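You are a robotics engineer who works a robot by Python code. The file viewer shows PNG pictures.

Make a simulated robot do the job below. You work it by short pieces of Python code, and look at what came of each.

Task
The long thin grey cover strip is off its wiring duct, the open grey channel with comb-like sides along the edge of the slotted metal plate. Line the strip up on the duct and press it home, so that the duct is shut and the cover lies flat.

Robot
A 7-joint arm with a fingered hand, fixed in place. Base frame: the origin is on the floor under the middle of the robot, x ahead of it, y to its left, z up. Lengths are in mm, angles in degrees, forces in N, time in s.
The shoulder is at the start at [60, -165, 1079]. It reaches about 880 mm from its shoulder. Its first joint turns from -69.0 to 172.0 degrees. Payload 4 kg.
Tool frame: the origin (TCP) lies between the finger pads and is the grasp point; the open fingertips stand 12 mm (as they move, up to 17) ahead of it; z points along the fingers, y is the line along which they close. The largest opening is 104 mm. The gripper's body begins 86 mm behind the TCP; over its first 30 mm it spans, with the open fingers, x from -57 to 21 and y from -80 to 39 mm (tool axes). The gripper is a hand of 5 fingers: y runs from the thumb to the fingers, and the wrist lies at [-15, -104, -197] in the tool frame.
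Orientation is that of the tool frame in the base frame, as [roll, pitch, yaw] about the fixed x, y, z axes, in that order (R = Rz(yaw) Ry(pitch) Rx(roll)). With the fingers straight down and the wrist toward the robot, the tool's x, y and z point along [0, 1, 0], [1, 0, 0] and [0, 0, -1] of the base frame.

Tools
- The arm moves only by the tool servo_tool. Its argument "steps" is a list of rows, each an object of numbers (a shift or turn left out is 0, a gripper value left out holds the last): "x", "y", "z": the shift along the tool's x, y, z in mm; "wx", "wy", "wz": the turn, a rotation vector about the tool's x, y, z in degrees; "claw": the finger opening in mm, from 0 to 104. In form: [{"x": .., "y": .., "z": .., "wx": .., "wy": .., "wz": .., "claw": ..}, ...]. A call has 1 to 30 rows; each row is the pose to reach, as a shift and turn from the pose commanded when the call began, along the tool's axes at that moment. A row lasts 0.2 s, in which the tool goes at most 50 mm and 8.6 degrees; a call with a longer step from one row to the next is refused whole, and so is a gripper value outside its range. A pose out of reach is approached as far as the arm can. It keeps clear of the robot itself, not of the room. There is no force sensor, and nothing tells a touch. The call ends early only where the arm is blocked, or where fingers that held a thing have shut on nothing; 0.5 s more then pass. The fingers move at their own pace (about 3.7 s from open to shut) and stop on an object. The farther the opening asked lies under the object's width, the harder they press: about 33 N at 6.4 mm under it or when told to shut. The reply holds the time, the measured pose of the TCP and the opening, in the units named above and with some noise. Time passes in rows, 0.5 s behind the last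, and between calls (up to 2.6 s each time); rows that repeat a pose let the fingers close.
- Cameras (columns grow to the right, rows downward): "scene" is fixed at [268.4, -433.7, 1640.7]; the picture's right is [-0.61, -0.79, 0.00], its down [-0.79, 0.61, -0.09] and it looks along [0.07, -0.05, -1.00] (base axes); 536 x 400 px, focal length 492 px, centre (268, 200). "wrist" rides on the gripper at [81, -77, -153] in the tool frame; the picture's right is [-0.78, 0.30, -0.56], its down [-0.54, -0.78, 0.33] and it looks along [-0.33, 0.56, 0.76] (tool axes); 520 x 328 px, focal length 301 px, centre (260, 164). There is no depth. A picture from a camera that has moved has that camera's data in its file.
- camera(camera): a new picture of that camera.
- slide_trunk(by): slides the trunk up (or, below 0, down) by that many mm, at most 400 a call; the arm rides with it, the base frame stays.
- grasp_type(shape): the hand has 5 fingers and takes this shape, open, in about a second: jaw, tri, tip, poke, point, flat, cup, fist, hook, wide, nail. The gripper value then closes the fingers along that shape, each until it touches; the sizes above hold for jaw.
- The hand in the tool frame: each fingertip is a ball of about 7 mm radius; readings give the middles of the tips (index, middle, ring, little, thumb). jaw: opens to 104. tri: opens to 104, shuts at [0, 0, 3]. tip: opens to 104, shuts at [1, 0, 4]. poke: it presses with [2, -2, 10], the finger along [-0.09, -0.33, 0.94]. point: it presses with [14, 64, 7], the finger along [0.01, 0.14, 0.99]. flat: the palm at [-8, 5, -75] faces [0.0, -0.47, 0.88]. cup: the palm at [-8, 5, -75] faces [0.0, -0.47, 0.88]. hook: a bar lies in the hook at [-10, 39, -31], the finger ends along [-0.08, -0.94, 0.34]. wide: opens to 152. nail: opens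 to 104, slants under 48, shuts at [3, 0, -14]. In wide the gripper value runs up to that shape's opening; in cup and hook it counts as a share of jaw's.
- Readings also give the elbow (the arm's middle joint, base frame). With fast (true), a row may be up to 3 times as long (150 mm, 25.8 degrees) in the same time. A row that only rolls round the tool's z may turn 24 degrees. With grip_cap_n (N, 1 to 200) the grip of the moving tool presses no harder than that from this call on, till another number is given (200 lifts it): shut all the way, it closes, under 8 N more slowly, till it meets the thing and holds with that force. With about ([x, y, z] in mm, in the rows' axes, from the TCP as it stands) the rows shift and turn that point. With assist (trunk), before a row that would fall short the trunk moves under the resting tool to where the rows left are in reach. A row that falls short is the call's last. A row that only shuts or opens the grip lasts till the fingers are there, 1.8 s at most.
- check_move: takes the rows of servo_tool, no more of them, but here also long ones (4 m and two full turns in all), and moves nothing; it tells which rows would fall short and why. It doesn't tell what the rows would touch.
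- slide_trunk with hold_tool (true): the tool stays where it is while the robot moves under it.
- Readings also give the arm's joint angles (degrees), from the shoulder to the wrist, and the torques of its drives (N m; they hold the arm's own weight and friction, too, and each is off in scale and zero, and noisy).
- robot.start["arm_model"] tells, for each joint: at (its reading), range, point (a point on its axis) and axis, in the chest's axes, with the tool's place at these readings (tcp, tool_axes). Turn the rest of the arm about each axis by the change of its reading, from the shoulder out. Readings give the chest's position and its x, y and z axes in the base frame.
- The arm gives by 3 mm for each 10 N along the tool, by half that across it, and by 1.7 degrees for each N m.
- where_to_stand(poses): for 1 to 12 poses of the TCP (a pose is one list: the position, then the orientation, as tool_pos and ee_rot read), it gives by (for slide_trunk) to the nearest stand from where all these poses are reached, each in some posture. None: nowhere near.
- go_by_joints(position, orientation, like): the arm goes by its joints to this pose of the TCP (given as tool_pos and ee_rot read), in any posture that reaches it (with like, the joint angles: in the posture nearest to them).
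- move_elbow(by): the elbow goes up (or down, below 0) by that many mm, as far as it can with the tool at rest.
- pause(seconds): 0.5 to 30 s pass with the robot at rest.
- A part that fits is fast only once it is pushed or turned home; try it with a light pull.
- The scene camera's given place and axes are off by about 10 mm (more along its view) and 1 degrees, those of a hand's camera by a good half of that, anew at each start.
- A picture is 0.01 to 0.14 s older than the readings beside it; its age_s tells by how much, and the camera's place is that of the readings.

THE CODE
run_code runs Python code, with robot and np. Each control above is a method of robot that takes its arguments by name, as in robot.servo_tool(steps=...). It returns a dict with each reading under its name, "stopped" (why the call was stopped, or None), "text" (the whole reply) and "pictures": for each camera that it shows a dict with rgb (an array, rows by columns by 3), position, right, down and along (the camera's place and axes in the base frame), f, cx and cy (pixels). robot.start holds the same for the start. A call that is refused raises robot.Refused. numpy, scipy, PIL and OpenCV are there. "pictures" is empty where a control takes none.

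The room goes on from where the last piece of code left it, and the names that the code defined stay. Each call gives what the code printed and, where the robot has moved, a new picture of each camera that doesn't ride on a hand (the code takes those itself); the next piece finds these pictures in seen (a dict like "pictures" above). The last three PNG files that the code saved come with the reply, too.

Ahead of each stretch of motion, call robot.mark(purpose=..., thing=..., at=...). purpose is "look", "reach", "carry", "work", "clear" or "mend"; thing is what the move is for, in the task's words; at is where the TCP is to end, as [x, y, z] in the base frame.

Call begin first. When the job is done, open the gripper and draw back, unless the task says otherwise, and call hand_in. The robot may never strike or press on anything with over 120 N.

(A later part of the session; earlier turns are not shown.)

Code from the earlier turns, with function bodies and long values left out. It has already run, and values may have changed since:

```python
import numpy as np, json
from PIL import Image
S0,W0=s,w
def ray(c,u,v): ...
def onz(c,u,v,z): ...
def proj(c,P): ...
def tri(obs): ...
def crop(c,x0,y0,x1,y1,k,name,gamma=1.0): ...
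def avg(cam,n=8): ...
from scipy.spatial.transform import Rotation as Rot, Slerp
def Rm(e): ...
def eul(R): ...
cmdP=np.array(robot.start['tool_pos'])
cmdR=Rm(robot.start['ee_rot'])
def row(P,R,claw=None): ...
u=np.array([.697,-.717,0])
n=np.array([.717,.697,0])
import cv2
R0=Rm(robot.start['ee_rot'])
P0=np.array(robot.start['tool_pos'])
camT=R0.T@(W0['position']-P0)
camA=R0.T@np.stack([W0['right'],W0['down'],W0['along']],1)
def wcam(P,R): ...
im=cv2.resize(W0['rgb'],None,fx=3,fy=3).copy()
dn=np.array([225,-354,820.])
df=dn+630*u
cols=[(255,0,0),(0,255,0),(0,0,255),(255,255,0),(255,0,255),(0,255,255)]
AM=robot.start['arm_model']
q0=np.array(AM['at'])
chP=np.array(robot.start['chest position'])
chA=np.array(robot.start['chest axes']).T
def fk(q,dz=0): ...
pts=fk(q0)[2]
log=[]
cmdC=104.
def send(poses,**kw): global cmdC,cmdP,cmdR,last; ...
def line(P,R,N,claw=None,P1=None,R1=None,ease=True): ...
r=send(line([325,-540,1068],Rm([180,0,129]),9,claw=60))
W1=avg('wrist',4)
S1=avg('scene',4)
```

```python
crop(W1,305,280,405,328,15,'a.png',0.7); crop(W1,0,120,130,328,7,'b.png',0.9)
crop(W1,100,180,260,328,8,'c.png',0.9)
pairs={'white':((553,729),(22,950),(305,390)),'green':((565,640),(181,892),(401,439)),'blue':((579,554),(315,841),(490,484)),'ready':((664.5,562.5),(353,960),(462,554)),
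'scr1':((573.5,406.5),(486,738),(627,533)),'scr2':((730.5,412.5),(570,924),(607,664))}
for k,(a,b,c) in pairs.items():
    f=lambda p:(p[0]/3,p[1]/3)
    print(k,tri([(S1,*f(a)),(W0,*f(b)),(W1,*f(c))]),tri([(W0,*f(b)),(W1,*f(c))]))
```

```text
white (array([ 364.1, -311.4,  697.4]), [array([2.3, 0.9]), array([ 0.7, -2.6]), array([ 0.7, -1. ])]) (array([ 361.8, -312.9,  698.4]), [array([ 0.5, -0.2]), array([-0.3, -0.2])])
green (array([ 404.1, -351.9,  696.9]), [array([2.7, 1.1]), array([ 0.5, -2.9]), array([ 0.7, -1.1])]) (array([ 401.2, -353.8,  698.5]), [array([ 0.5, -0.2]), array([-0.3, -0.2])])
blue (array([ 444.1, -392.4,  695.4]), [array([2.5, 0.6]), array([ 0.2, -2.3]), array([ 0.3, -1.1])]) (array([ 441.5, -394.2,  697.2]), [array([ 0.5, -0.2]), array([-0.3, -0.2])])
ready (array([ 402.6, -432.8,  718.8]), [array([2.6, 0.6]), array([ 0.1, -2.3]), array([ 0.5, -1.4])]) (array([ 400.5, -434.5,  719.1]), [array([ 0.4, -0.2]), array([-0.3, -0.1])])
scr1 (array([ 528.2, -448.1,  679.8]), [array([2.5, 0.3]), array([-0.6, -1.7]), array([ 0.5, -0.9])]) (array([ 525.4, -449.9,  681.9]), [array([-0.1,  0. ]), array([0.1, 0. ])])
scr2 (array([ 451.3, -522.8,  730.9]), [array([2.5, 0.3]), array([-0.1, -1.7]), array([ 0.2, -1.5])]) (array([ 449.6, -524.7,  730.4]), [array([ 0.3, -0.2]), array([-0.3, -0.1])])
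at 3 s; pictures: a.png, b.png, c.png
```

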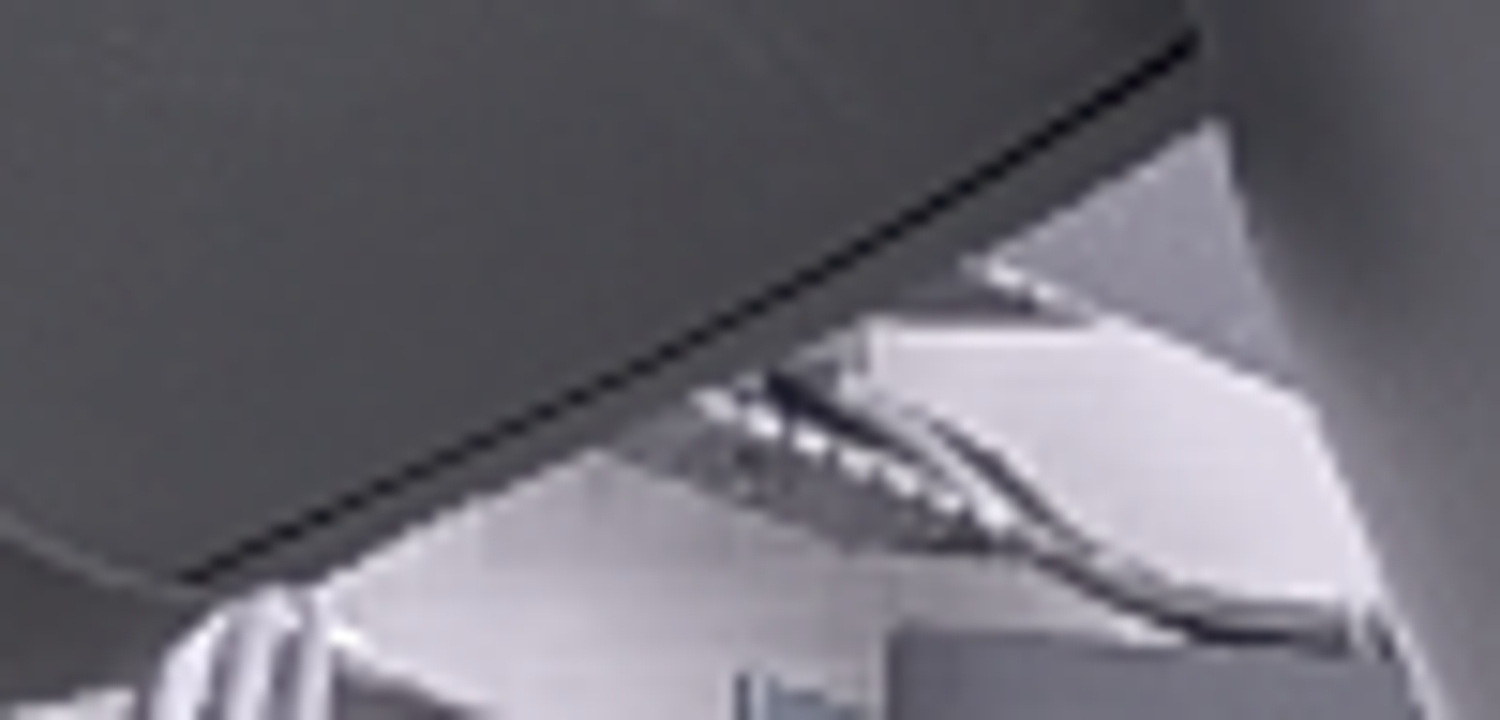

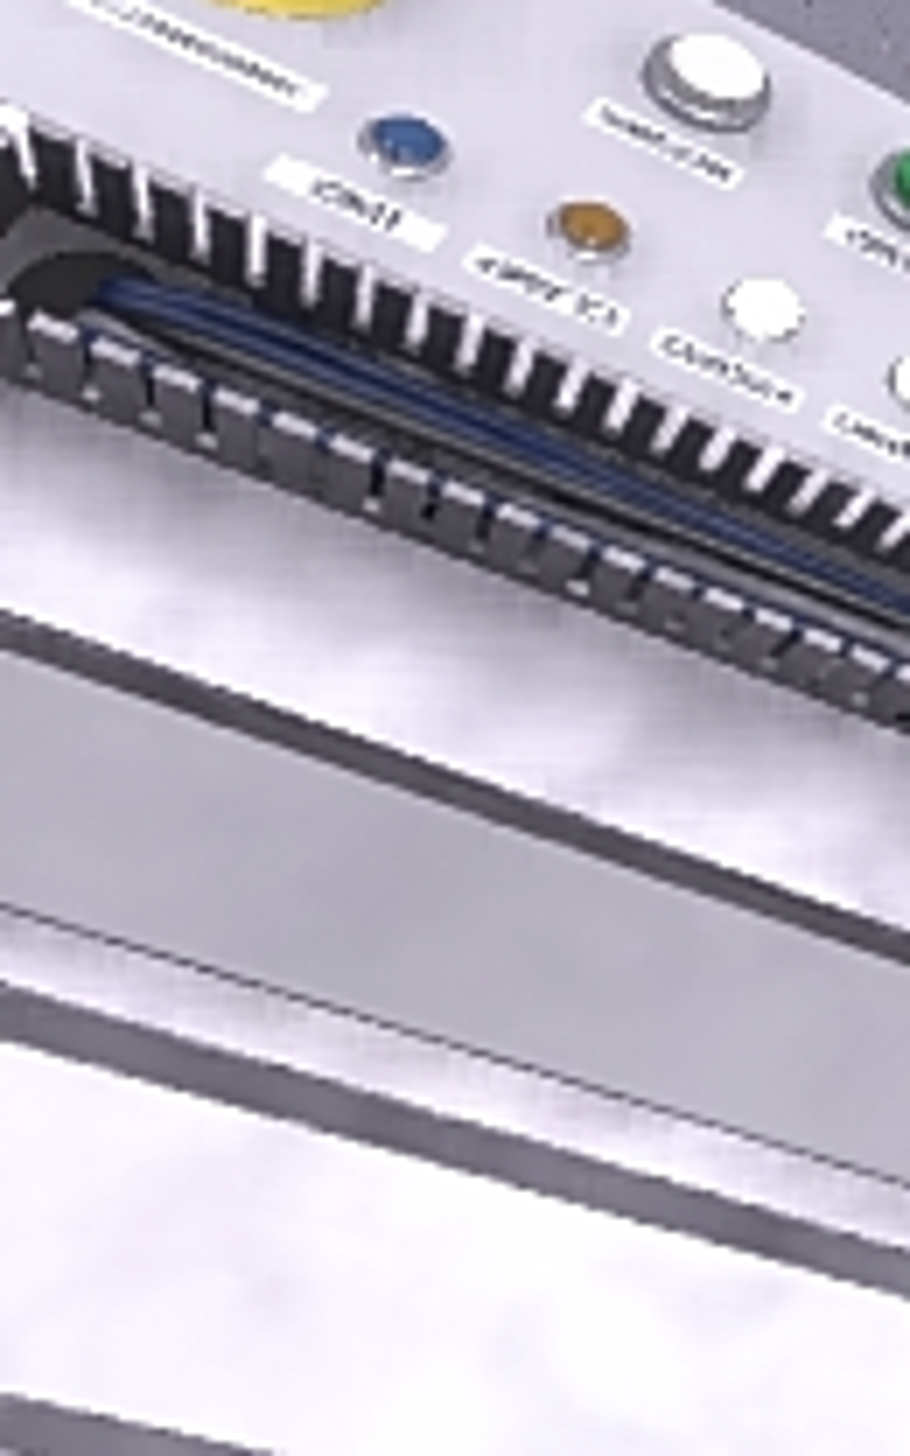

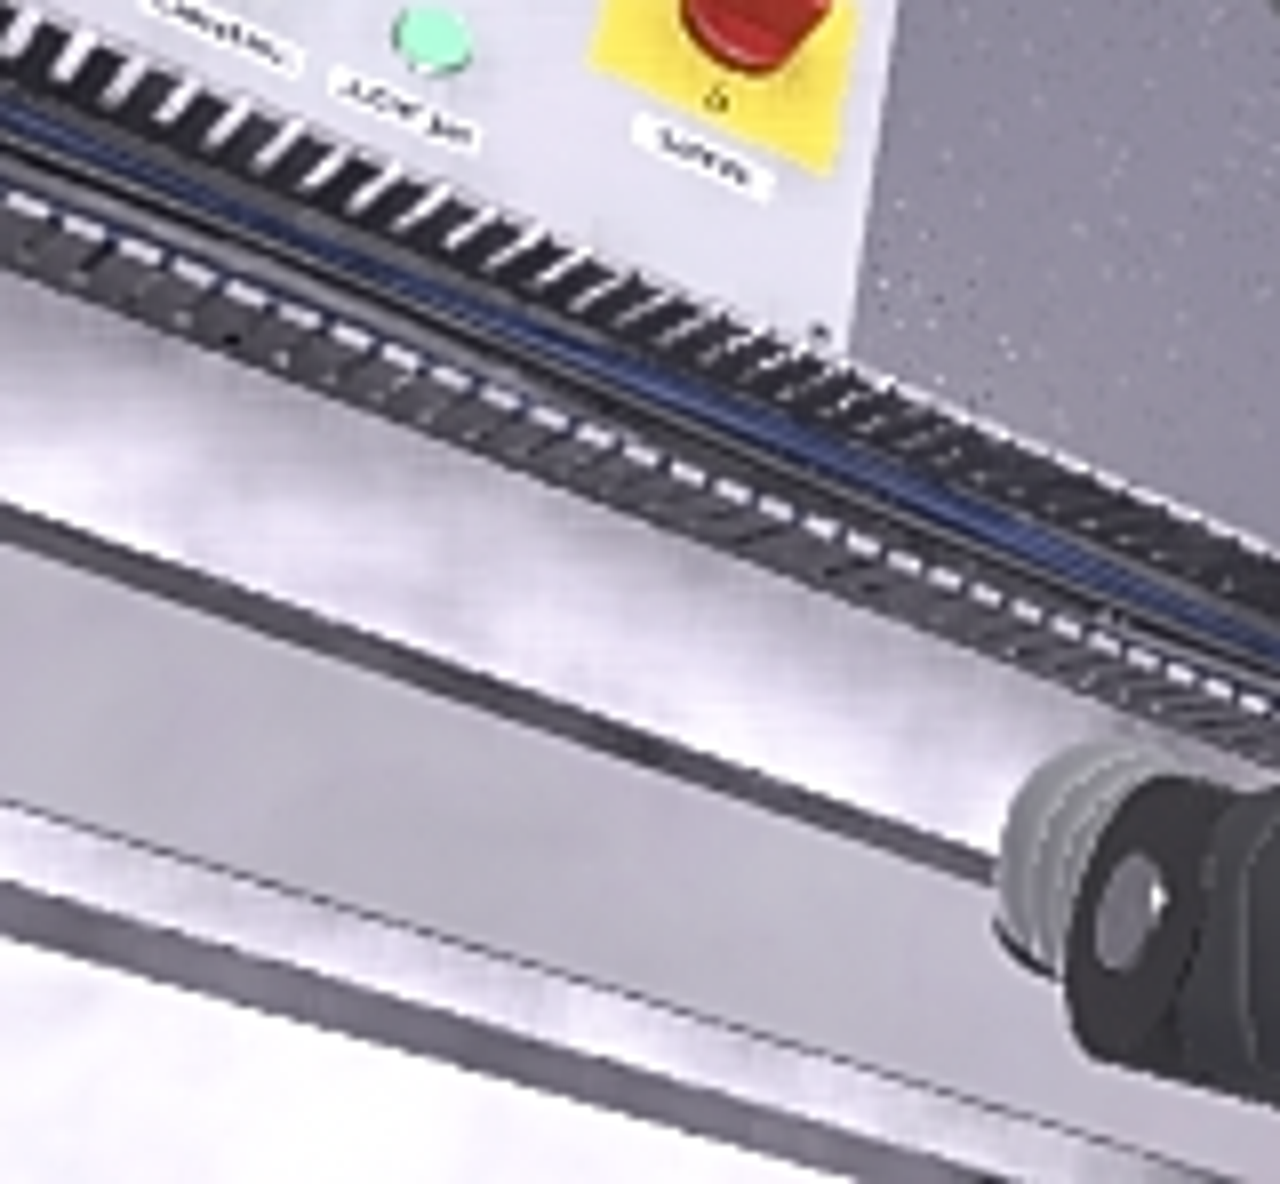

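```python
from scipy.ndimage import map_coordinates, gaussian_filter1d
from scipy.optimize import least_squares
def gray(c): return c['rgb'].astype(float).mean(2)
def edge(c,a,b,sign,w=2.5,skip=None,N=None,ridge=False):
    # continuous pixel coords; sign: brightness change along normal (dy,-dx)->(right of travel in image)
    g=gray(c);a=np.array(a,float);b=np.array(b,float);L=np.linalg.norm(b-a);t=(b-a)/L;nn=np.array([-t[1],t[0]])
    N=N or int(L); o=np.arange(-w-2,w+2.01,0.1); pts=[]
    for s_ in np.linspace(0,L,N):
        p=a+t*s_
        if skip and skip(p): continue
        pr=np.mean([map_coordinates(g,[(p+t*k)[1]+o*nn[1]-.5,(p+t*k)[0]+o*nn[0]-.5],order=1,mode='nearest') for k in (-1,0,1)],0)
        d=sign*(gaussian_filter1d(pr,5,order=1) if not ridge else -gaussian_filter1d(pr,6,order=2)); d[:20]=-1e9;d[-20:]=-1e9
        pts.append((s_,o[np.argmax(d)]))
    pts=np.array(pts); f=least_squares(lambda x:x[0]+x[1]*pts[:,0]/L-pts[:,1],[np.median(pts[:,1]),0],loss='cauchy',f_scale=.2)
    A=a+nn*f.x[0];B=b+nn*(f.x[0]+f.x[1])
    return A,B,float(np.median(np.abs(f.fun)))
def rect(c,z,s0,s1,t0,t1,k=3,o=np.array([0,0,0.]),ang=-45.8):
    uu=np.array([np.cos(np.radians(ang)),np.sin(np.radians(ang)),0]);nn=np.array([-uu[1],uu[0],0])
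    S,T=np.meshgrid(np.arange(s0,s1,1/k),np.arange(t1,t0,-1/k))
    P=o+S[...,None]*uu+T[...,None]*nn+[0,0,z];q=proj(c,P).astype(np.float32)-.5
    return cv2.remap(c['rgb'],q[...,0],q[...,1],cv2.INTER_CUBIC)
np.set_printoptions(precision=2,suppress=True)
sk=lambda p:78<p[1]<172
ES={}
ES['s1a']=edge(S1,(312.2,18),(269.5,330),-1*-1,skip=sk) # normal points left when travelling down
ES['cva']=edge(S1,(316.5,19),(267.5,373),-1,skip=sk,w=2)
ES['s2a']=edge(S1,(339.8,21),(298.3,335),1,skip=sk,w=2)
ES['s2b']=edge(S1,(344,21),(302.3,336),-1,skip=sk,w=2)
ES['cvb']=edge(S1,(335.5,21),(293.2,335),-1,skip=sk,w=2)
ES['s3a']=edge(S1,(362.8,60),(327.3,340),1,skip=sk,w=2)
for k,v in ES.items(): print(k,v)
EW={}
EW['s1a']=edge(W1,(2,207.7),(220,285.5),-1)
EW['cva']=edge(W1,(2,212.8),(220,289.3),1,w=2)
EW['cvb']=edge(W1,(2,249.6),(245,326),-1,w=2,ridge=True)
EW['s2a']=edge(W1,(2,260.6),(215,325),-1)
EW['s2b']=edge(W1,(2,268.6),(195,324.5),1)
EW['s3a']=edge(W1,(2,319.3),(28,325.5),-1)
EW['dbot']=edge(W1,(2,174),(225,262),1,w=3)
for k,v in EW.items(): print(k,v)
for z in [740,760,780,800]:
    print(z,{k:(round(onz(S1,*((ES[k][0]+ES[k][1])/2),z)@n,1),round(onz(W1,*EW[k][0],z)@n,1),round(onz(W1,*EW[k][1],z)@n,1)) for k in ['s1a','s2a','s2b','s3a']})
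```

```text
s1a (array([312.2,  18. ]), array([269.5, 330. ]), 0.2000000000000014)
cva (array([316.5,  19. ]), array([267.5, 373. ]), 0.09999999999999831)
s2a (array([340.25,  21.06]), array([298.26, 334.99]), 0.11460242505182827)
s2b (array([344.32,  21.04]), array([302.38, 336.01]), 0.10420134561437616)
cvb (array([335.5,  21. ]), array([293.2, 335. ]), 0.1000000000000045)
s3a (array([363.21,  60.05]), array([327.34, 340.01]), 0.12277435246684287)
s1a (array([  2.04, 207.6 ]), array([220.01, 285.46]), 0.043611398570675725)
cva (array([  1.82, 213.31]), array([219.89, 289.62]), 0.03168354393114037)
cvb (array([  1.89, 249.97]), array([245.36, 324.86]), 0.04551116644490427)
s2a (array([  1.9 , 260.92]), array([215.31, 323.98]), 0.06471511792607967)
s2b (array([  1.86, 269.09]), array([195.08, 324.23]), 0.054295575668057316)
s3a (array([  1.99, 319.32]), array([ 28.09, 325.13]), 0.06174875843583705)
dbot (array([  1.7 , 174.77]), array([224.75, 262.62]), 0.048096735750064346)
740 {'s1a': (np.float64(-133.2), np.float64(-134.9), np.float64(-133.0)), 's2a': (np.float64(-186.1), np.float64(-190.2), np.float64(-187.9)), 's2b': (np.float64(-193.7), np.float64(-198.2), np.float64(-196.0)), 's3a': (np.float64(-238.8), np.float64(-245.3), np.float64(-244.9))}
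760 {'s1a': (np.float64(-132.7), np.float64(-138.2), np.float64(-136.3)), 's2a': (np.float64(-184.4), np.float64(-191.1), np.float64(-189.0)), 's2b': (np.float64(-191.8), np.float64(-198.8), np.float64(-196.8)), 's3a': (np.float64(-235.9), np.float64(-244.0), np.float64(-243.6))}
780 {'s1a': (np.float64(-132.2), np.float64(-141.5), np.float64(-139.7)), 's2a': (np.float64(-182.7), np.float64(-192.1), np.float64(-190.0)), 's2b': (np.float64(-189.9), np.float64(-199.5), np.float64(-197.5)), 's3a': (np.float64(-233.0), np.float64(-242.6), np.float64(-242.3))}
800 {'s1a': (np.float64(-131.6), np.float64(-144.7), np.float64(-143.0)), 's2a': (np.float64(-181.0), np.float64(-193.0), np.float64(-191.1)), 's2b': (np.float64(-188.1), np.float64(-200.1), np.float64(-198.2)), 's3a': (np.float64(-230.2), np.float64(-241.3), np.float64(-240.9))}
at 3 s; pictures: none, as the robot has not moved
```

```python
def edge(c,a,b,sign,w=2.5,skip=None,N=None,ridge=False,al=(-1,0,1),g=None):
    g=gray(c) if g is None else g
    a=np.array(a,float);b=np.array(b,float);L=np.linalg.norm(b-a);t=(b-a)/L;nn=np.array([-t[1],t[0]])
    N=N or int(L); o=np.arange(-w-2,w+2.01,0.1); pts=[]
    for s_ in np.linspace(0,L,N):
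        p=a+t*s_
        if skip and skip(p): continue
        pr=np.mean([map_coordinates(g,[(p+t*k)[1]+o*nn[1]-.5,(p+t*k)[0]+o*nn[0]-.5],order=1,mode='nearest') for k in al],0)
        d=sign*(gaussian_filter1d(pr,5,order=1) if not ridge else -gaussian_filter1d(pr,6,order=2)); d[:20]=-1e9;d[-20:]=-1e9
        pts.append((s_,o[np.argmax(d)]))
    pts=np.array(pts); f=least_squares(lambda x:x[0]-10+x[1]*pts[:,0]/L-pts[:,1],[np.median(pts[:,1])+10,0],loss='cauchy',f_scale=.2)
    A=a+nn*(f.x[0]-10);B=b+nn*(f.x[0]-10+f.x[1])
    return A,B,float(np.median(np.abs(f.fun)))
r=send(line([305,-543,900],Rm([180,0,134.3]),8,claw=60))
W2=avg('wrist',6);S2=avg('scene',6);W2['r']=r
crop(W2,0,0,520,328,3,'a.png'); crop(S2,0,0,536,400,3,'b.png')
```

```text
cmd [ 305. -543.  900.] [180.0, 0.0, 134.3] stopped None
clock: 5.0
tool_pos: [303.2, -541.7, 899.7]
ee_rot: [-179.7, 0.2, 134.0]
opening: 58.9
shape: jaw
fingertips: [[6.0, 37.1, 3.9], [-11.1, 36.7, 3.6], [-26.9, 38.2, -0.5], [-41.7, 39.6, -11.9], [0.3, -37.7, 3.6]]
joint angles: [65.5, 114.3, -73.7, 91.5, 134.8, -70.3, -74.4]
joint torques: [1.7, 7.06, 6.41, -1.2, 0.71, 0.28, 0.05]
elbow: [-47.7, -483.4, 1136.1]
joints allow a turn about the tool's z of: [80.0, -70.0]
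trunk travel left (down, up): [-574.0, 336.0]
chest position: [0.4, -4.2, 1079.1]
chest axes: [[1.0, 0.0, -0.0002], [0.0, 1.0, 0.0045], [0.0002, -0.0045, 1.0]]
at 5 s; pictures: scene, a.png, b.png
```

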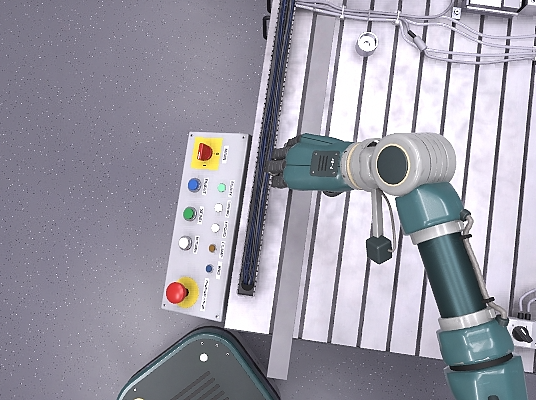

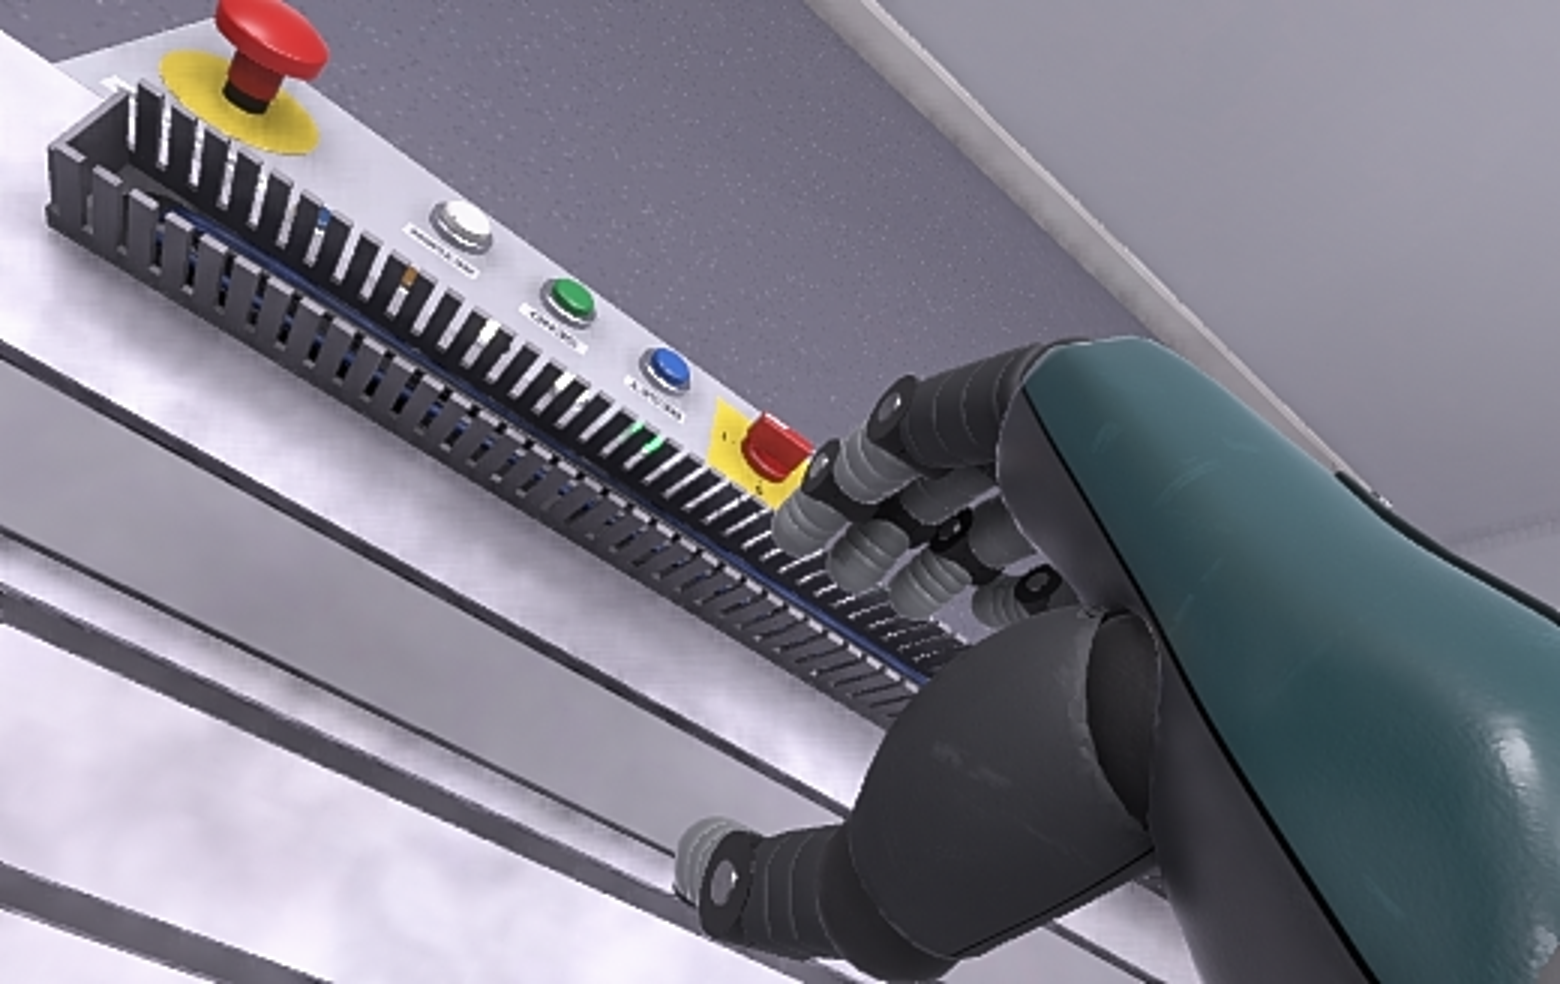

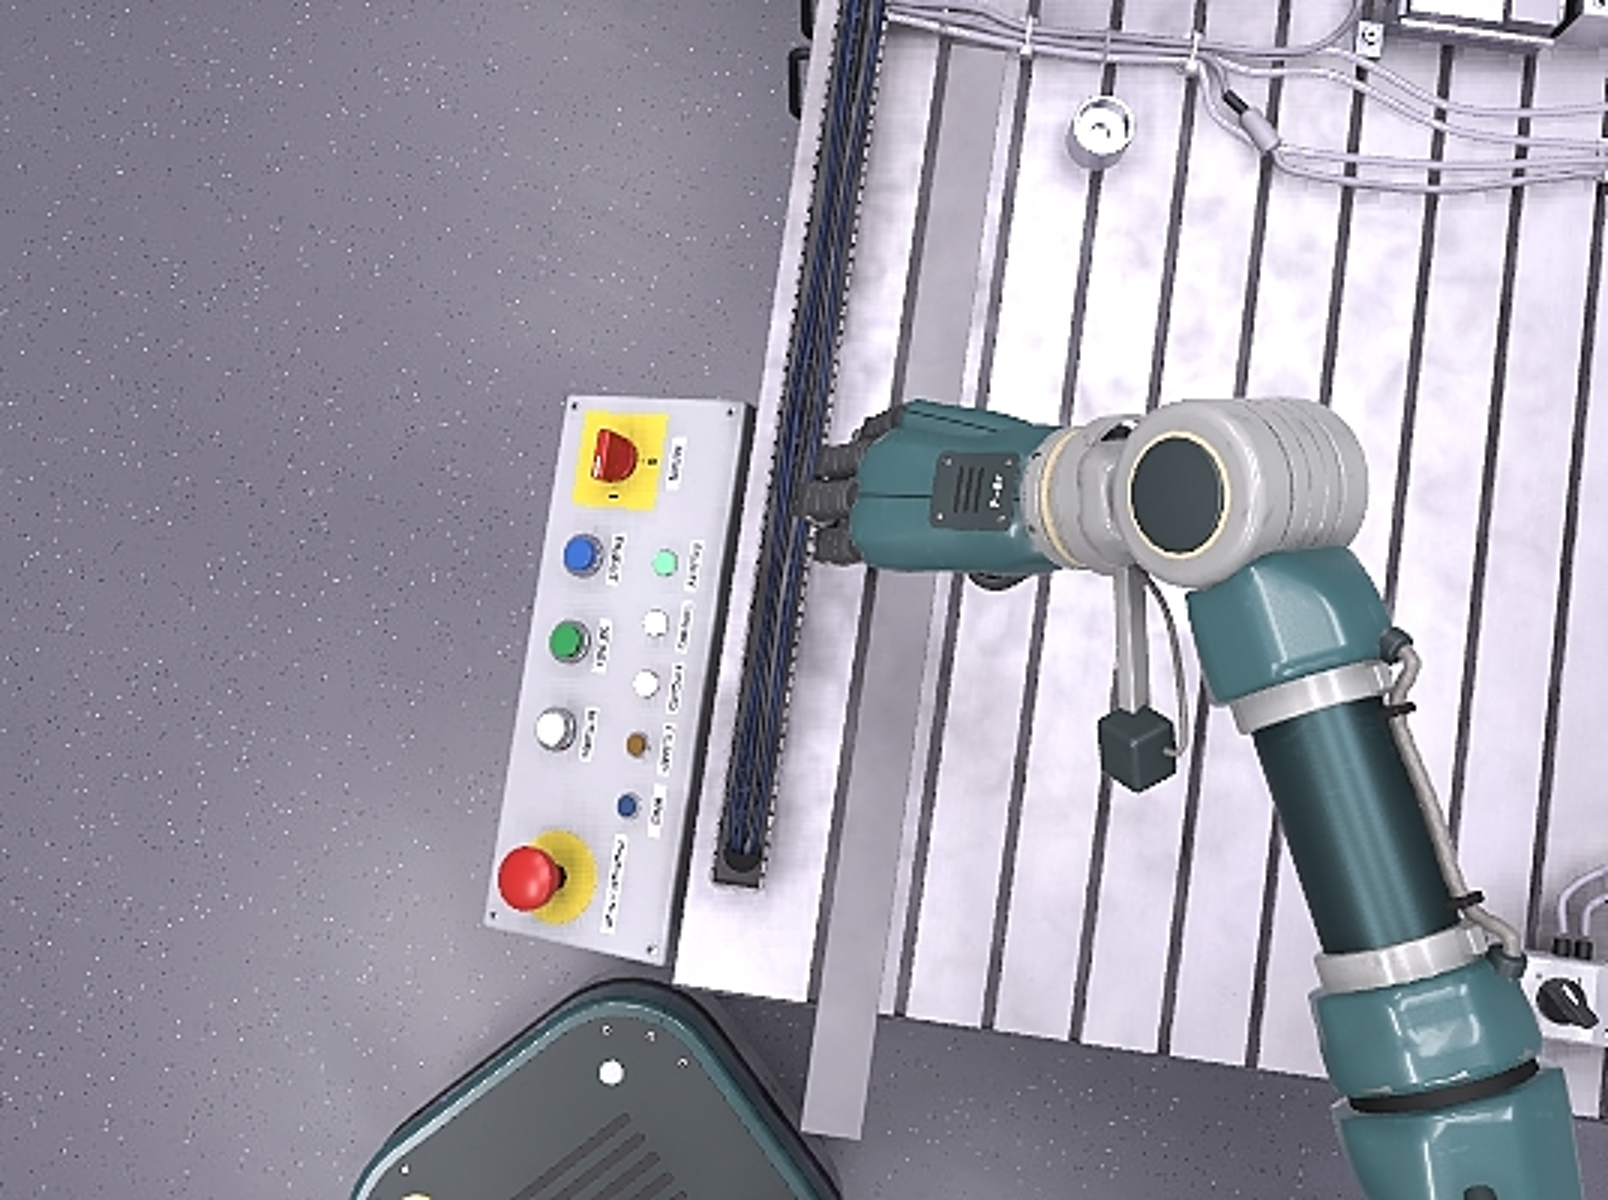

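```python
crop(W2,0,10,90,100,14,'a.png',0.8); crop(S2,225,265,275,305,28,'b.png',1.0); crop(W2,210,130,360,328,7,'c.png',0.8)
```

```text
at 5 s; pictures: a.png, b.png, c.png
```

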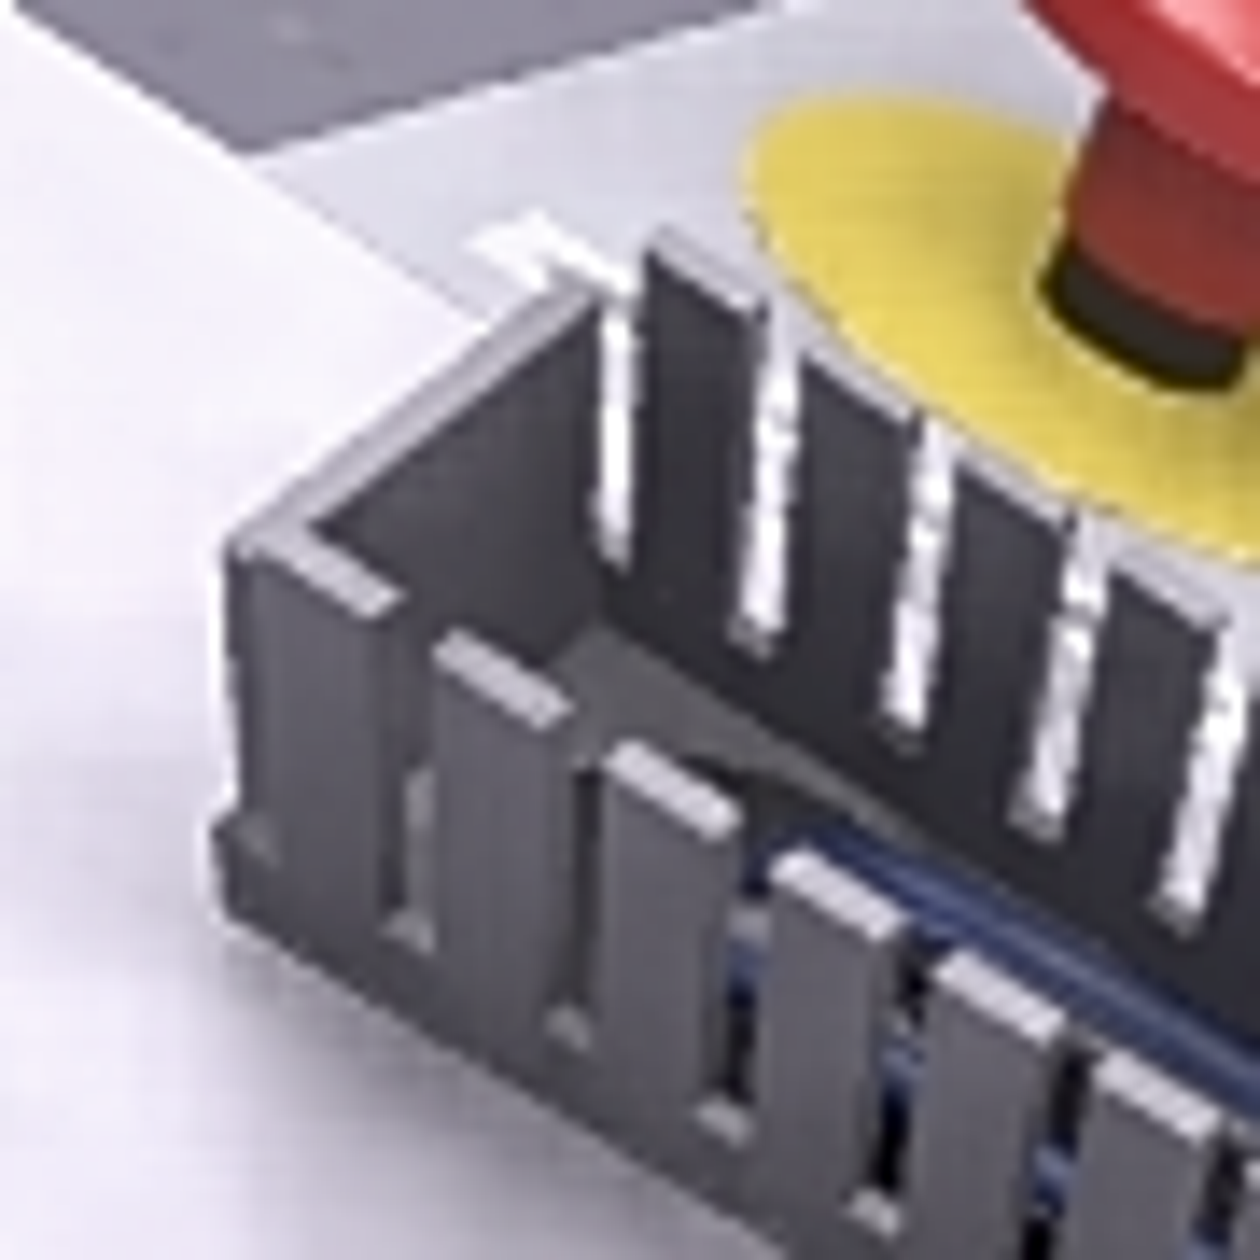

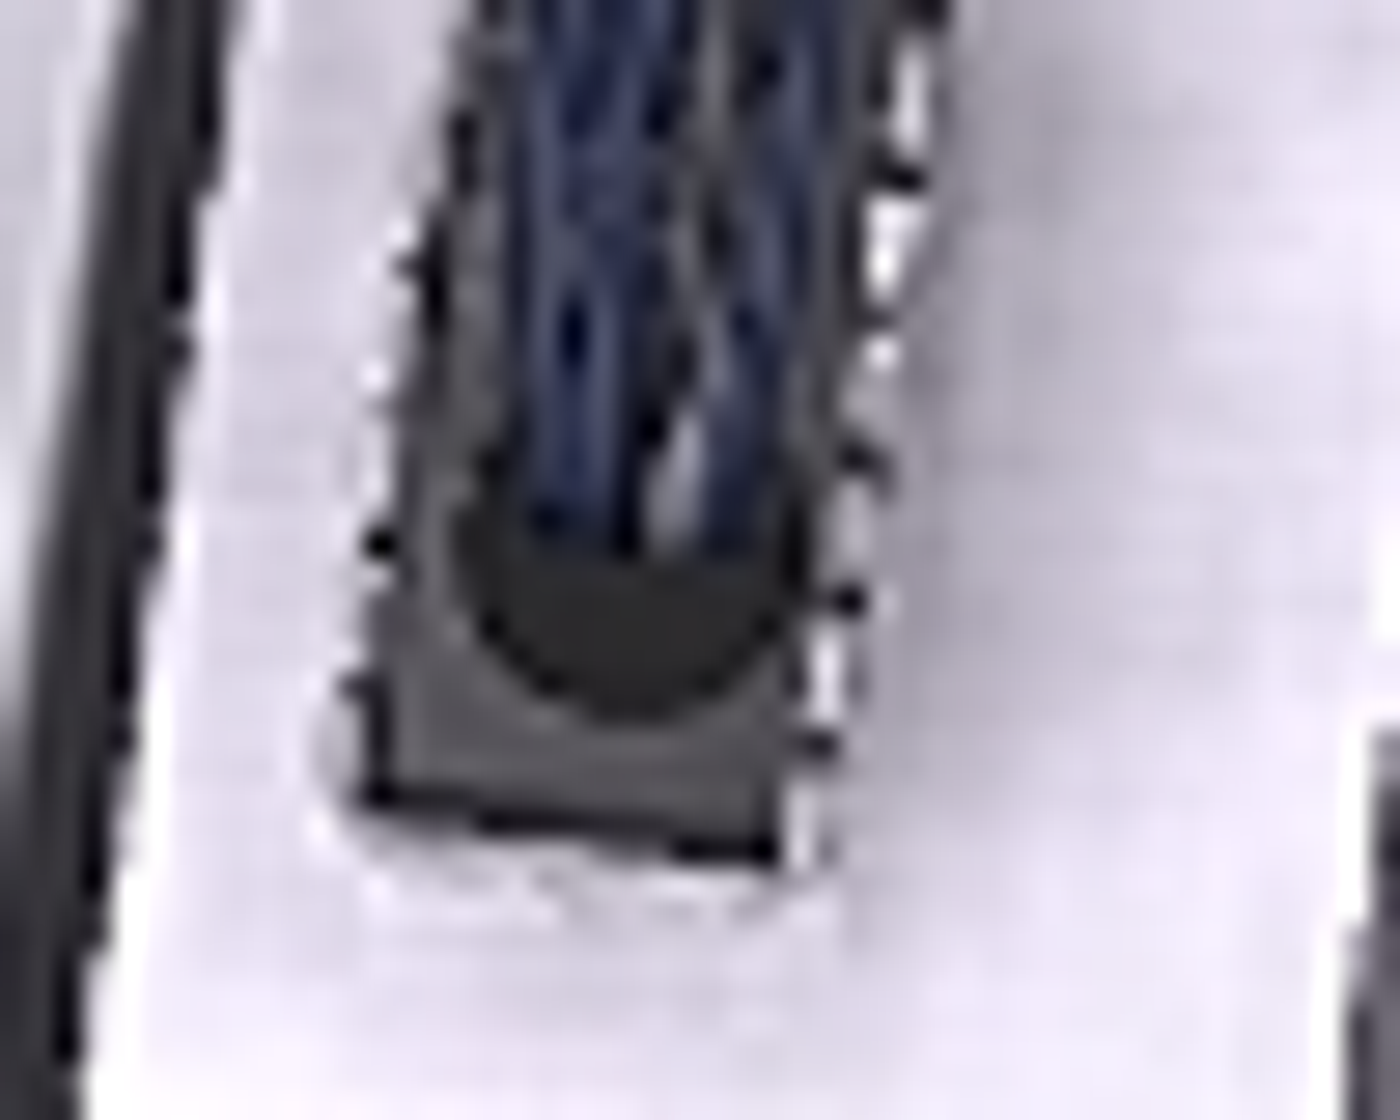

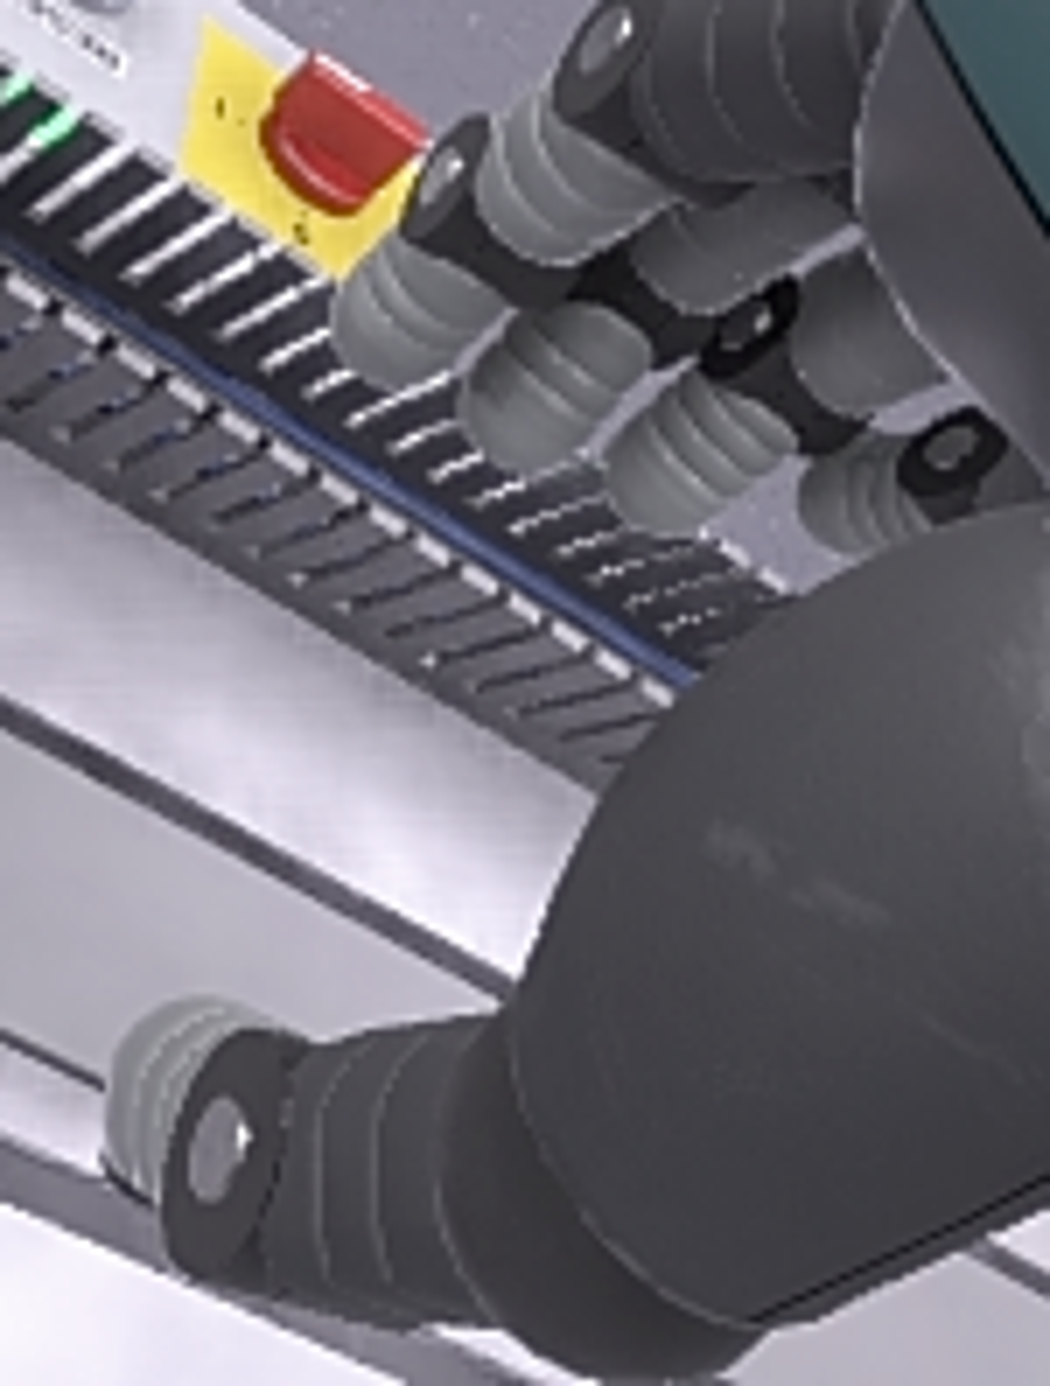

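```python
W0['r']=robot.start
for W in (W0,W1,W2):
    R=Rm(W['r']['ee_rot']);print(R.T@(W['position']-W['r']['tool_pos']), Rot.from_matrix((R.T@np.stack([W['right'],W['down'],W['along']],1))@camA.T).as_rotvec(degrees=True), fk(W['r']['joint angles'])[0])
EW2={}
EW2['s1a']=edge(W2,(2,114),(280,268.5),-1)
EW2['cva']=edge(W2,(2,119),(278,271.5),1,w=2)
EW2['cvt']=edge(W2,(2,176.2),(220,282.5),-1,w=2)
EW2['cvl']=edge(W2,(2,178.7),(220,284.5),1,w=2)
EW2['s2a']=edge(W2,(2,195.5),(220,294),-1)
EW2['s2b']=edge(W2,(2,207),(220,303),1)
EW2['s3a']=edge(W2,(2,287.7),(103,325),-1)
EW2['s3b']=edge(W2,(2,302.5),(66,325),1)
EW2['dbot']=edge(W2,(20,77),(290,240.5),1,w=3)
for k,v in EW2.items(): print(k,v)
for z in [775,780,785,790]:
    print(z,{k:[round(float(onz(W2,*EW2[k][i],z)@n),1) for i in (0,1)] for k in EW2})
a=rect(W2,812,395,700,-110,-60,k=5);b=rect(W1,812,395,700,-110,-60,k=5);c=rect(S2,812,395,700,-110,-60,k=5)
Image.fromarray(np.vstack([a,b,c])).save('a.png')
im=cv2.resize(W2['rgb'],None,fx=6,fy=6,interpolation=cv2.INTER_CUBIC)
R=Rm(W2['r']['ee_rot'])
for t in W2['r']['fingertips']:
    P=np.array(W2['r']['tool_pos'])+R@t;q=proj(W2,P);d=(P-W2['position'])@W2['along']
    cv2.circle(im,tuple((q*6).astype(int).tolist()),int(6*7*300.8/d),(255,0,0),1)
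Image.fromarray(im[780:1968,1260:2160]).save('b.png')
```

```text
[  81.13  -77.16 -150.18] [-0.  0. -0.] [ 470.71 -407.12 1079.55]
[  81.97  -76.38 -150.22] [ 0.02  0.14 -0.02] [ 324.09 -534.26 1070.48]
[  79.82  -77.24 -152.28] [-0.1   0.05 -0.06] [ 303.72 -538.41  903.37]
s1a (array([  1.89, 114.19]), array([280.29, 267.98]), 0.04228446569348074)
cva (array([  1.27, 120.33]), array([278.18, 271.17]), 0.03406080013080992)
cvt (array([  2.07, 176.06]), array([220.34, 281.79]), 0.049766100492062634)
cvl (array([  1.95, 178.81]), array([220.24, 284.  ]), 0.04069972846960729)
s2a (array([  2.23, 194.99]), array([219.13, 295.93]), 0.09232650551823729)
s2b (array([  1.64, 207.82]), array([218.92, 305.46]), 0.05906090282294363)
s3a (array([  1.86, 288.09]), array([103.05, 324.86]), 0.0506940561802105)
s3b (array([  1.65, 303.5 ]), array([ 65.77, 325.65]), 0.04635042022591407)
dbot (array([19.71, 77.47]), array([290. , 240.5]), 0.042436689783834414)
775 {'s1a': [-136.4, -135.4], 'cva': [-140.9, -139.7], 'cvt': [-177.1, -176.0], 'cvl': [-178.8, -177.8], 's2a': [-188.6, -187.8], 's2b': [-196.4, -195.2], 's3a': [-240.7, -240.2], 's3b': [-248.6, -248.3], 'dbot': [-101.8, -100.9]}
780 {'s1a': [-138.2, -137.3], 'cva': [-142.6, -141.5], 'cvt': [-178.1, -177.1], 'cvl': [-179.9, -178.9], 's2a': [-189.5, -188.6], 's2b': [-197.2, -196.0], 's3a': [-240.6, -240.2], 's3b': [-248.4, -248.1], 'dbot': [-104.3, -103.4]}
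785 {'s1a': [-140.0, -139.1], 'cva': [-144.3, -143.2], 'cvt': [-179.2, -178.2], 'cvl': [-180.9, -179.9], 's2a': [-190.3, -189.5], 's2b': [-197.9, -196.7], 's3a': [-240.6, -240.1], 's3b': [-248.2, -247.9], 'dbot': [-106.7, -105.8]}
790 {'s1a': [-141.8, -140.9], 'cva': [-146.0, -144.9], 'cvt': [-180.3, -179.3], 'cvl': [-181.9, -181.0], 's2a': [-191.2, -190.4], 's2b': [-198.6, -197.5], 's3a': [-240.5, -240.0], 's3b': [-248.0, -247.6], 'dbot': [-109.1, -108.3]}
at 5 s; pictures: a.png, b.png
```

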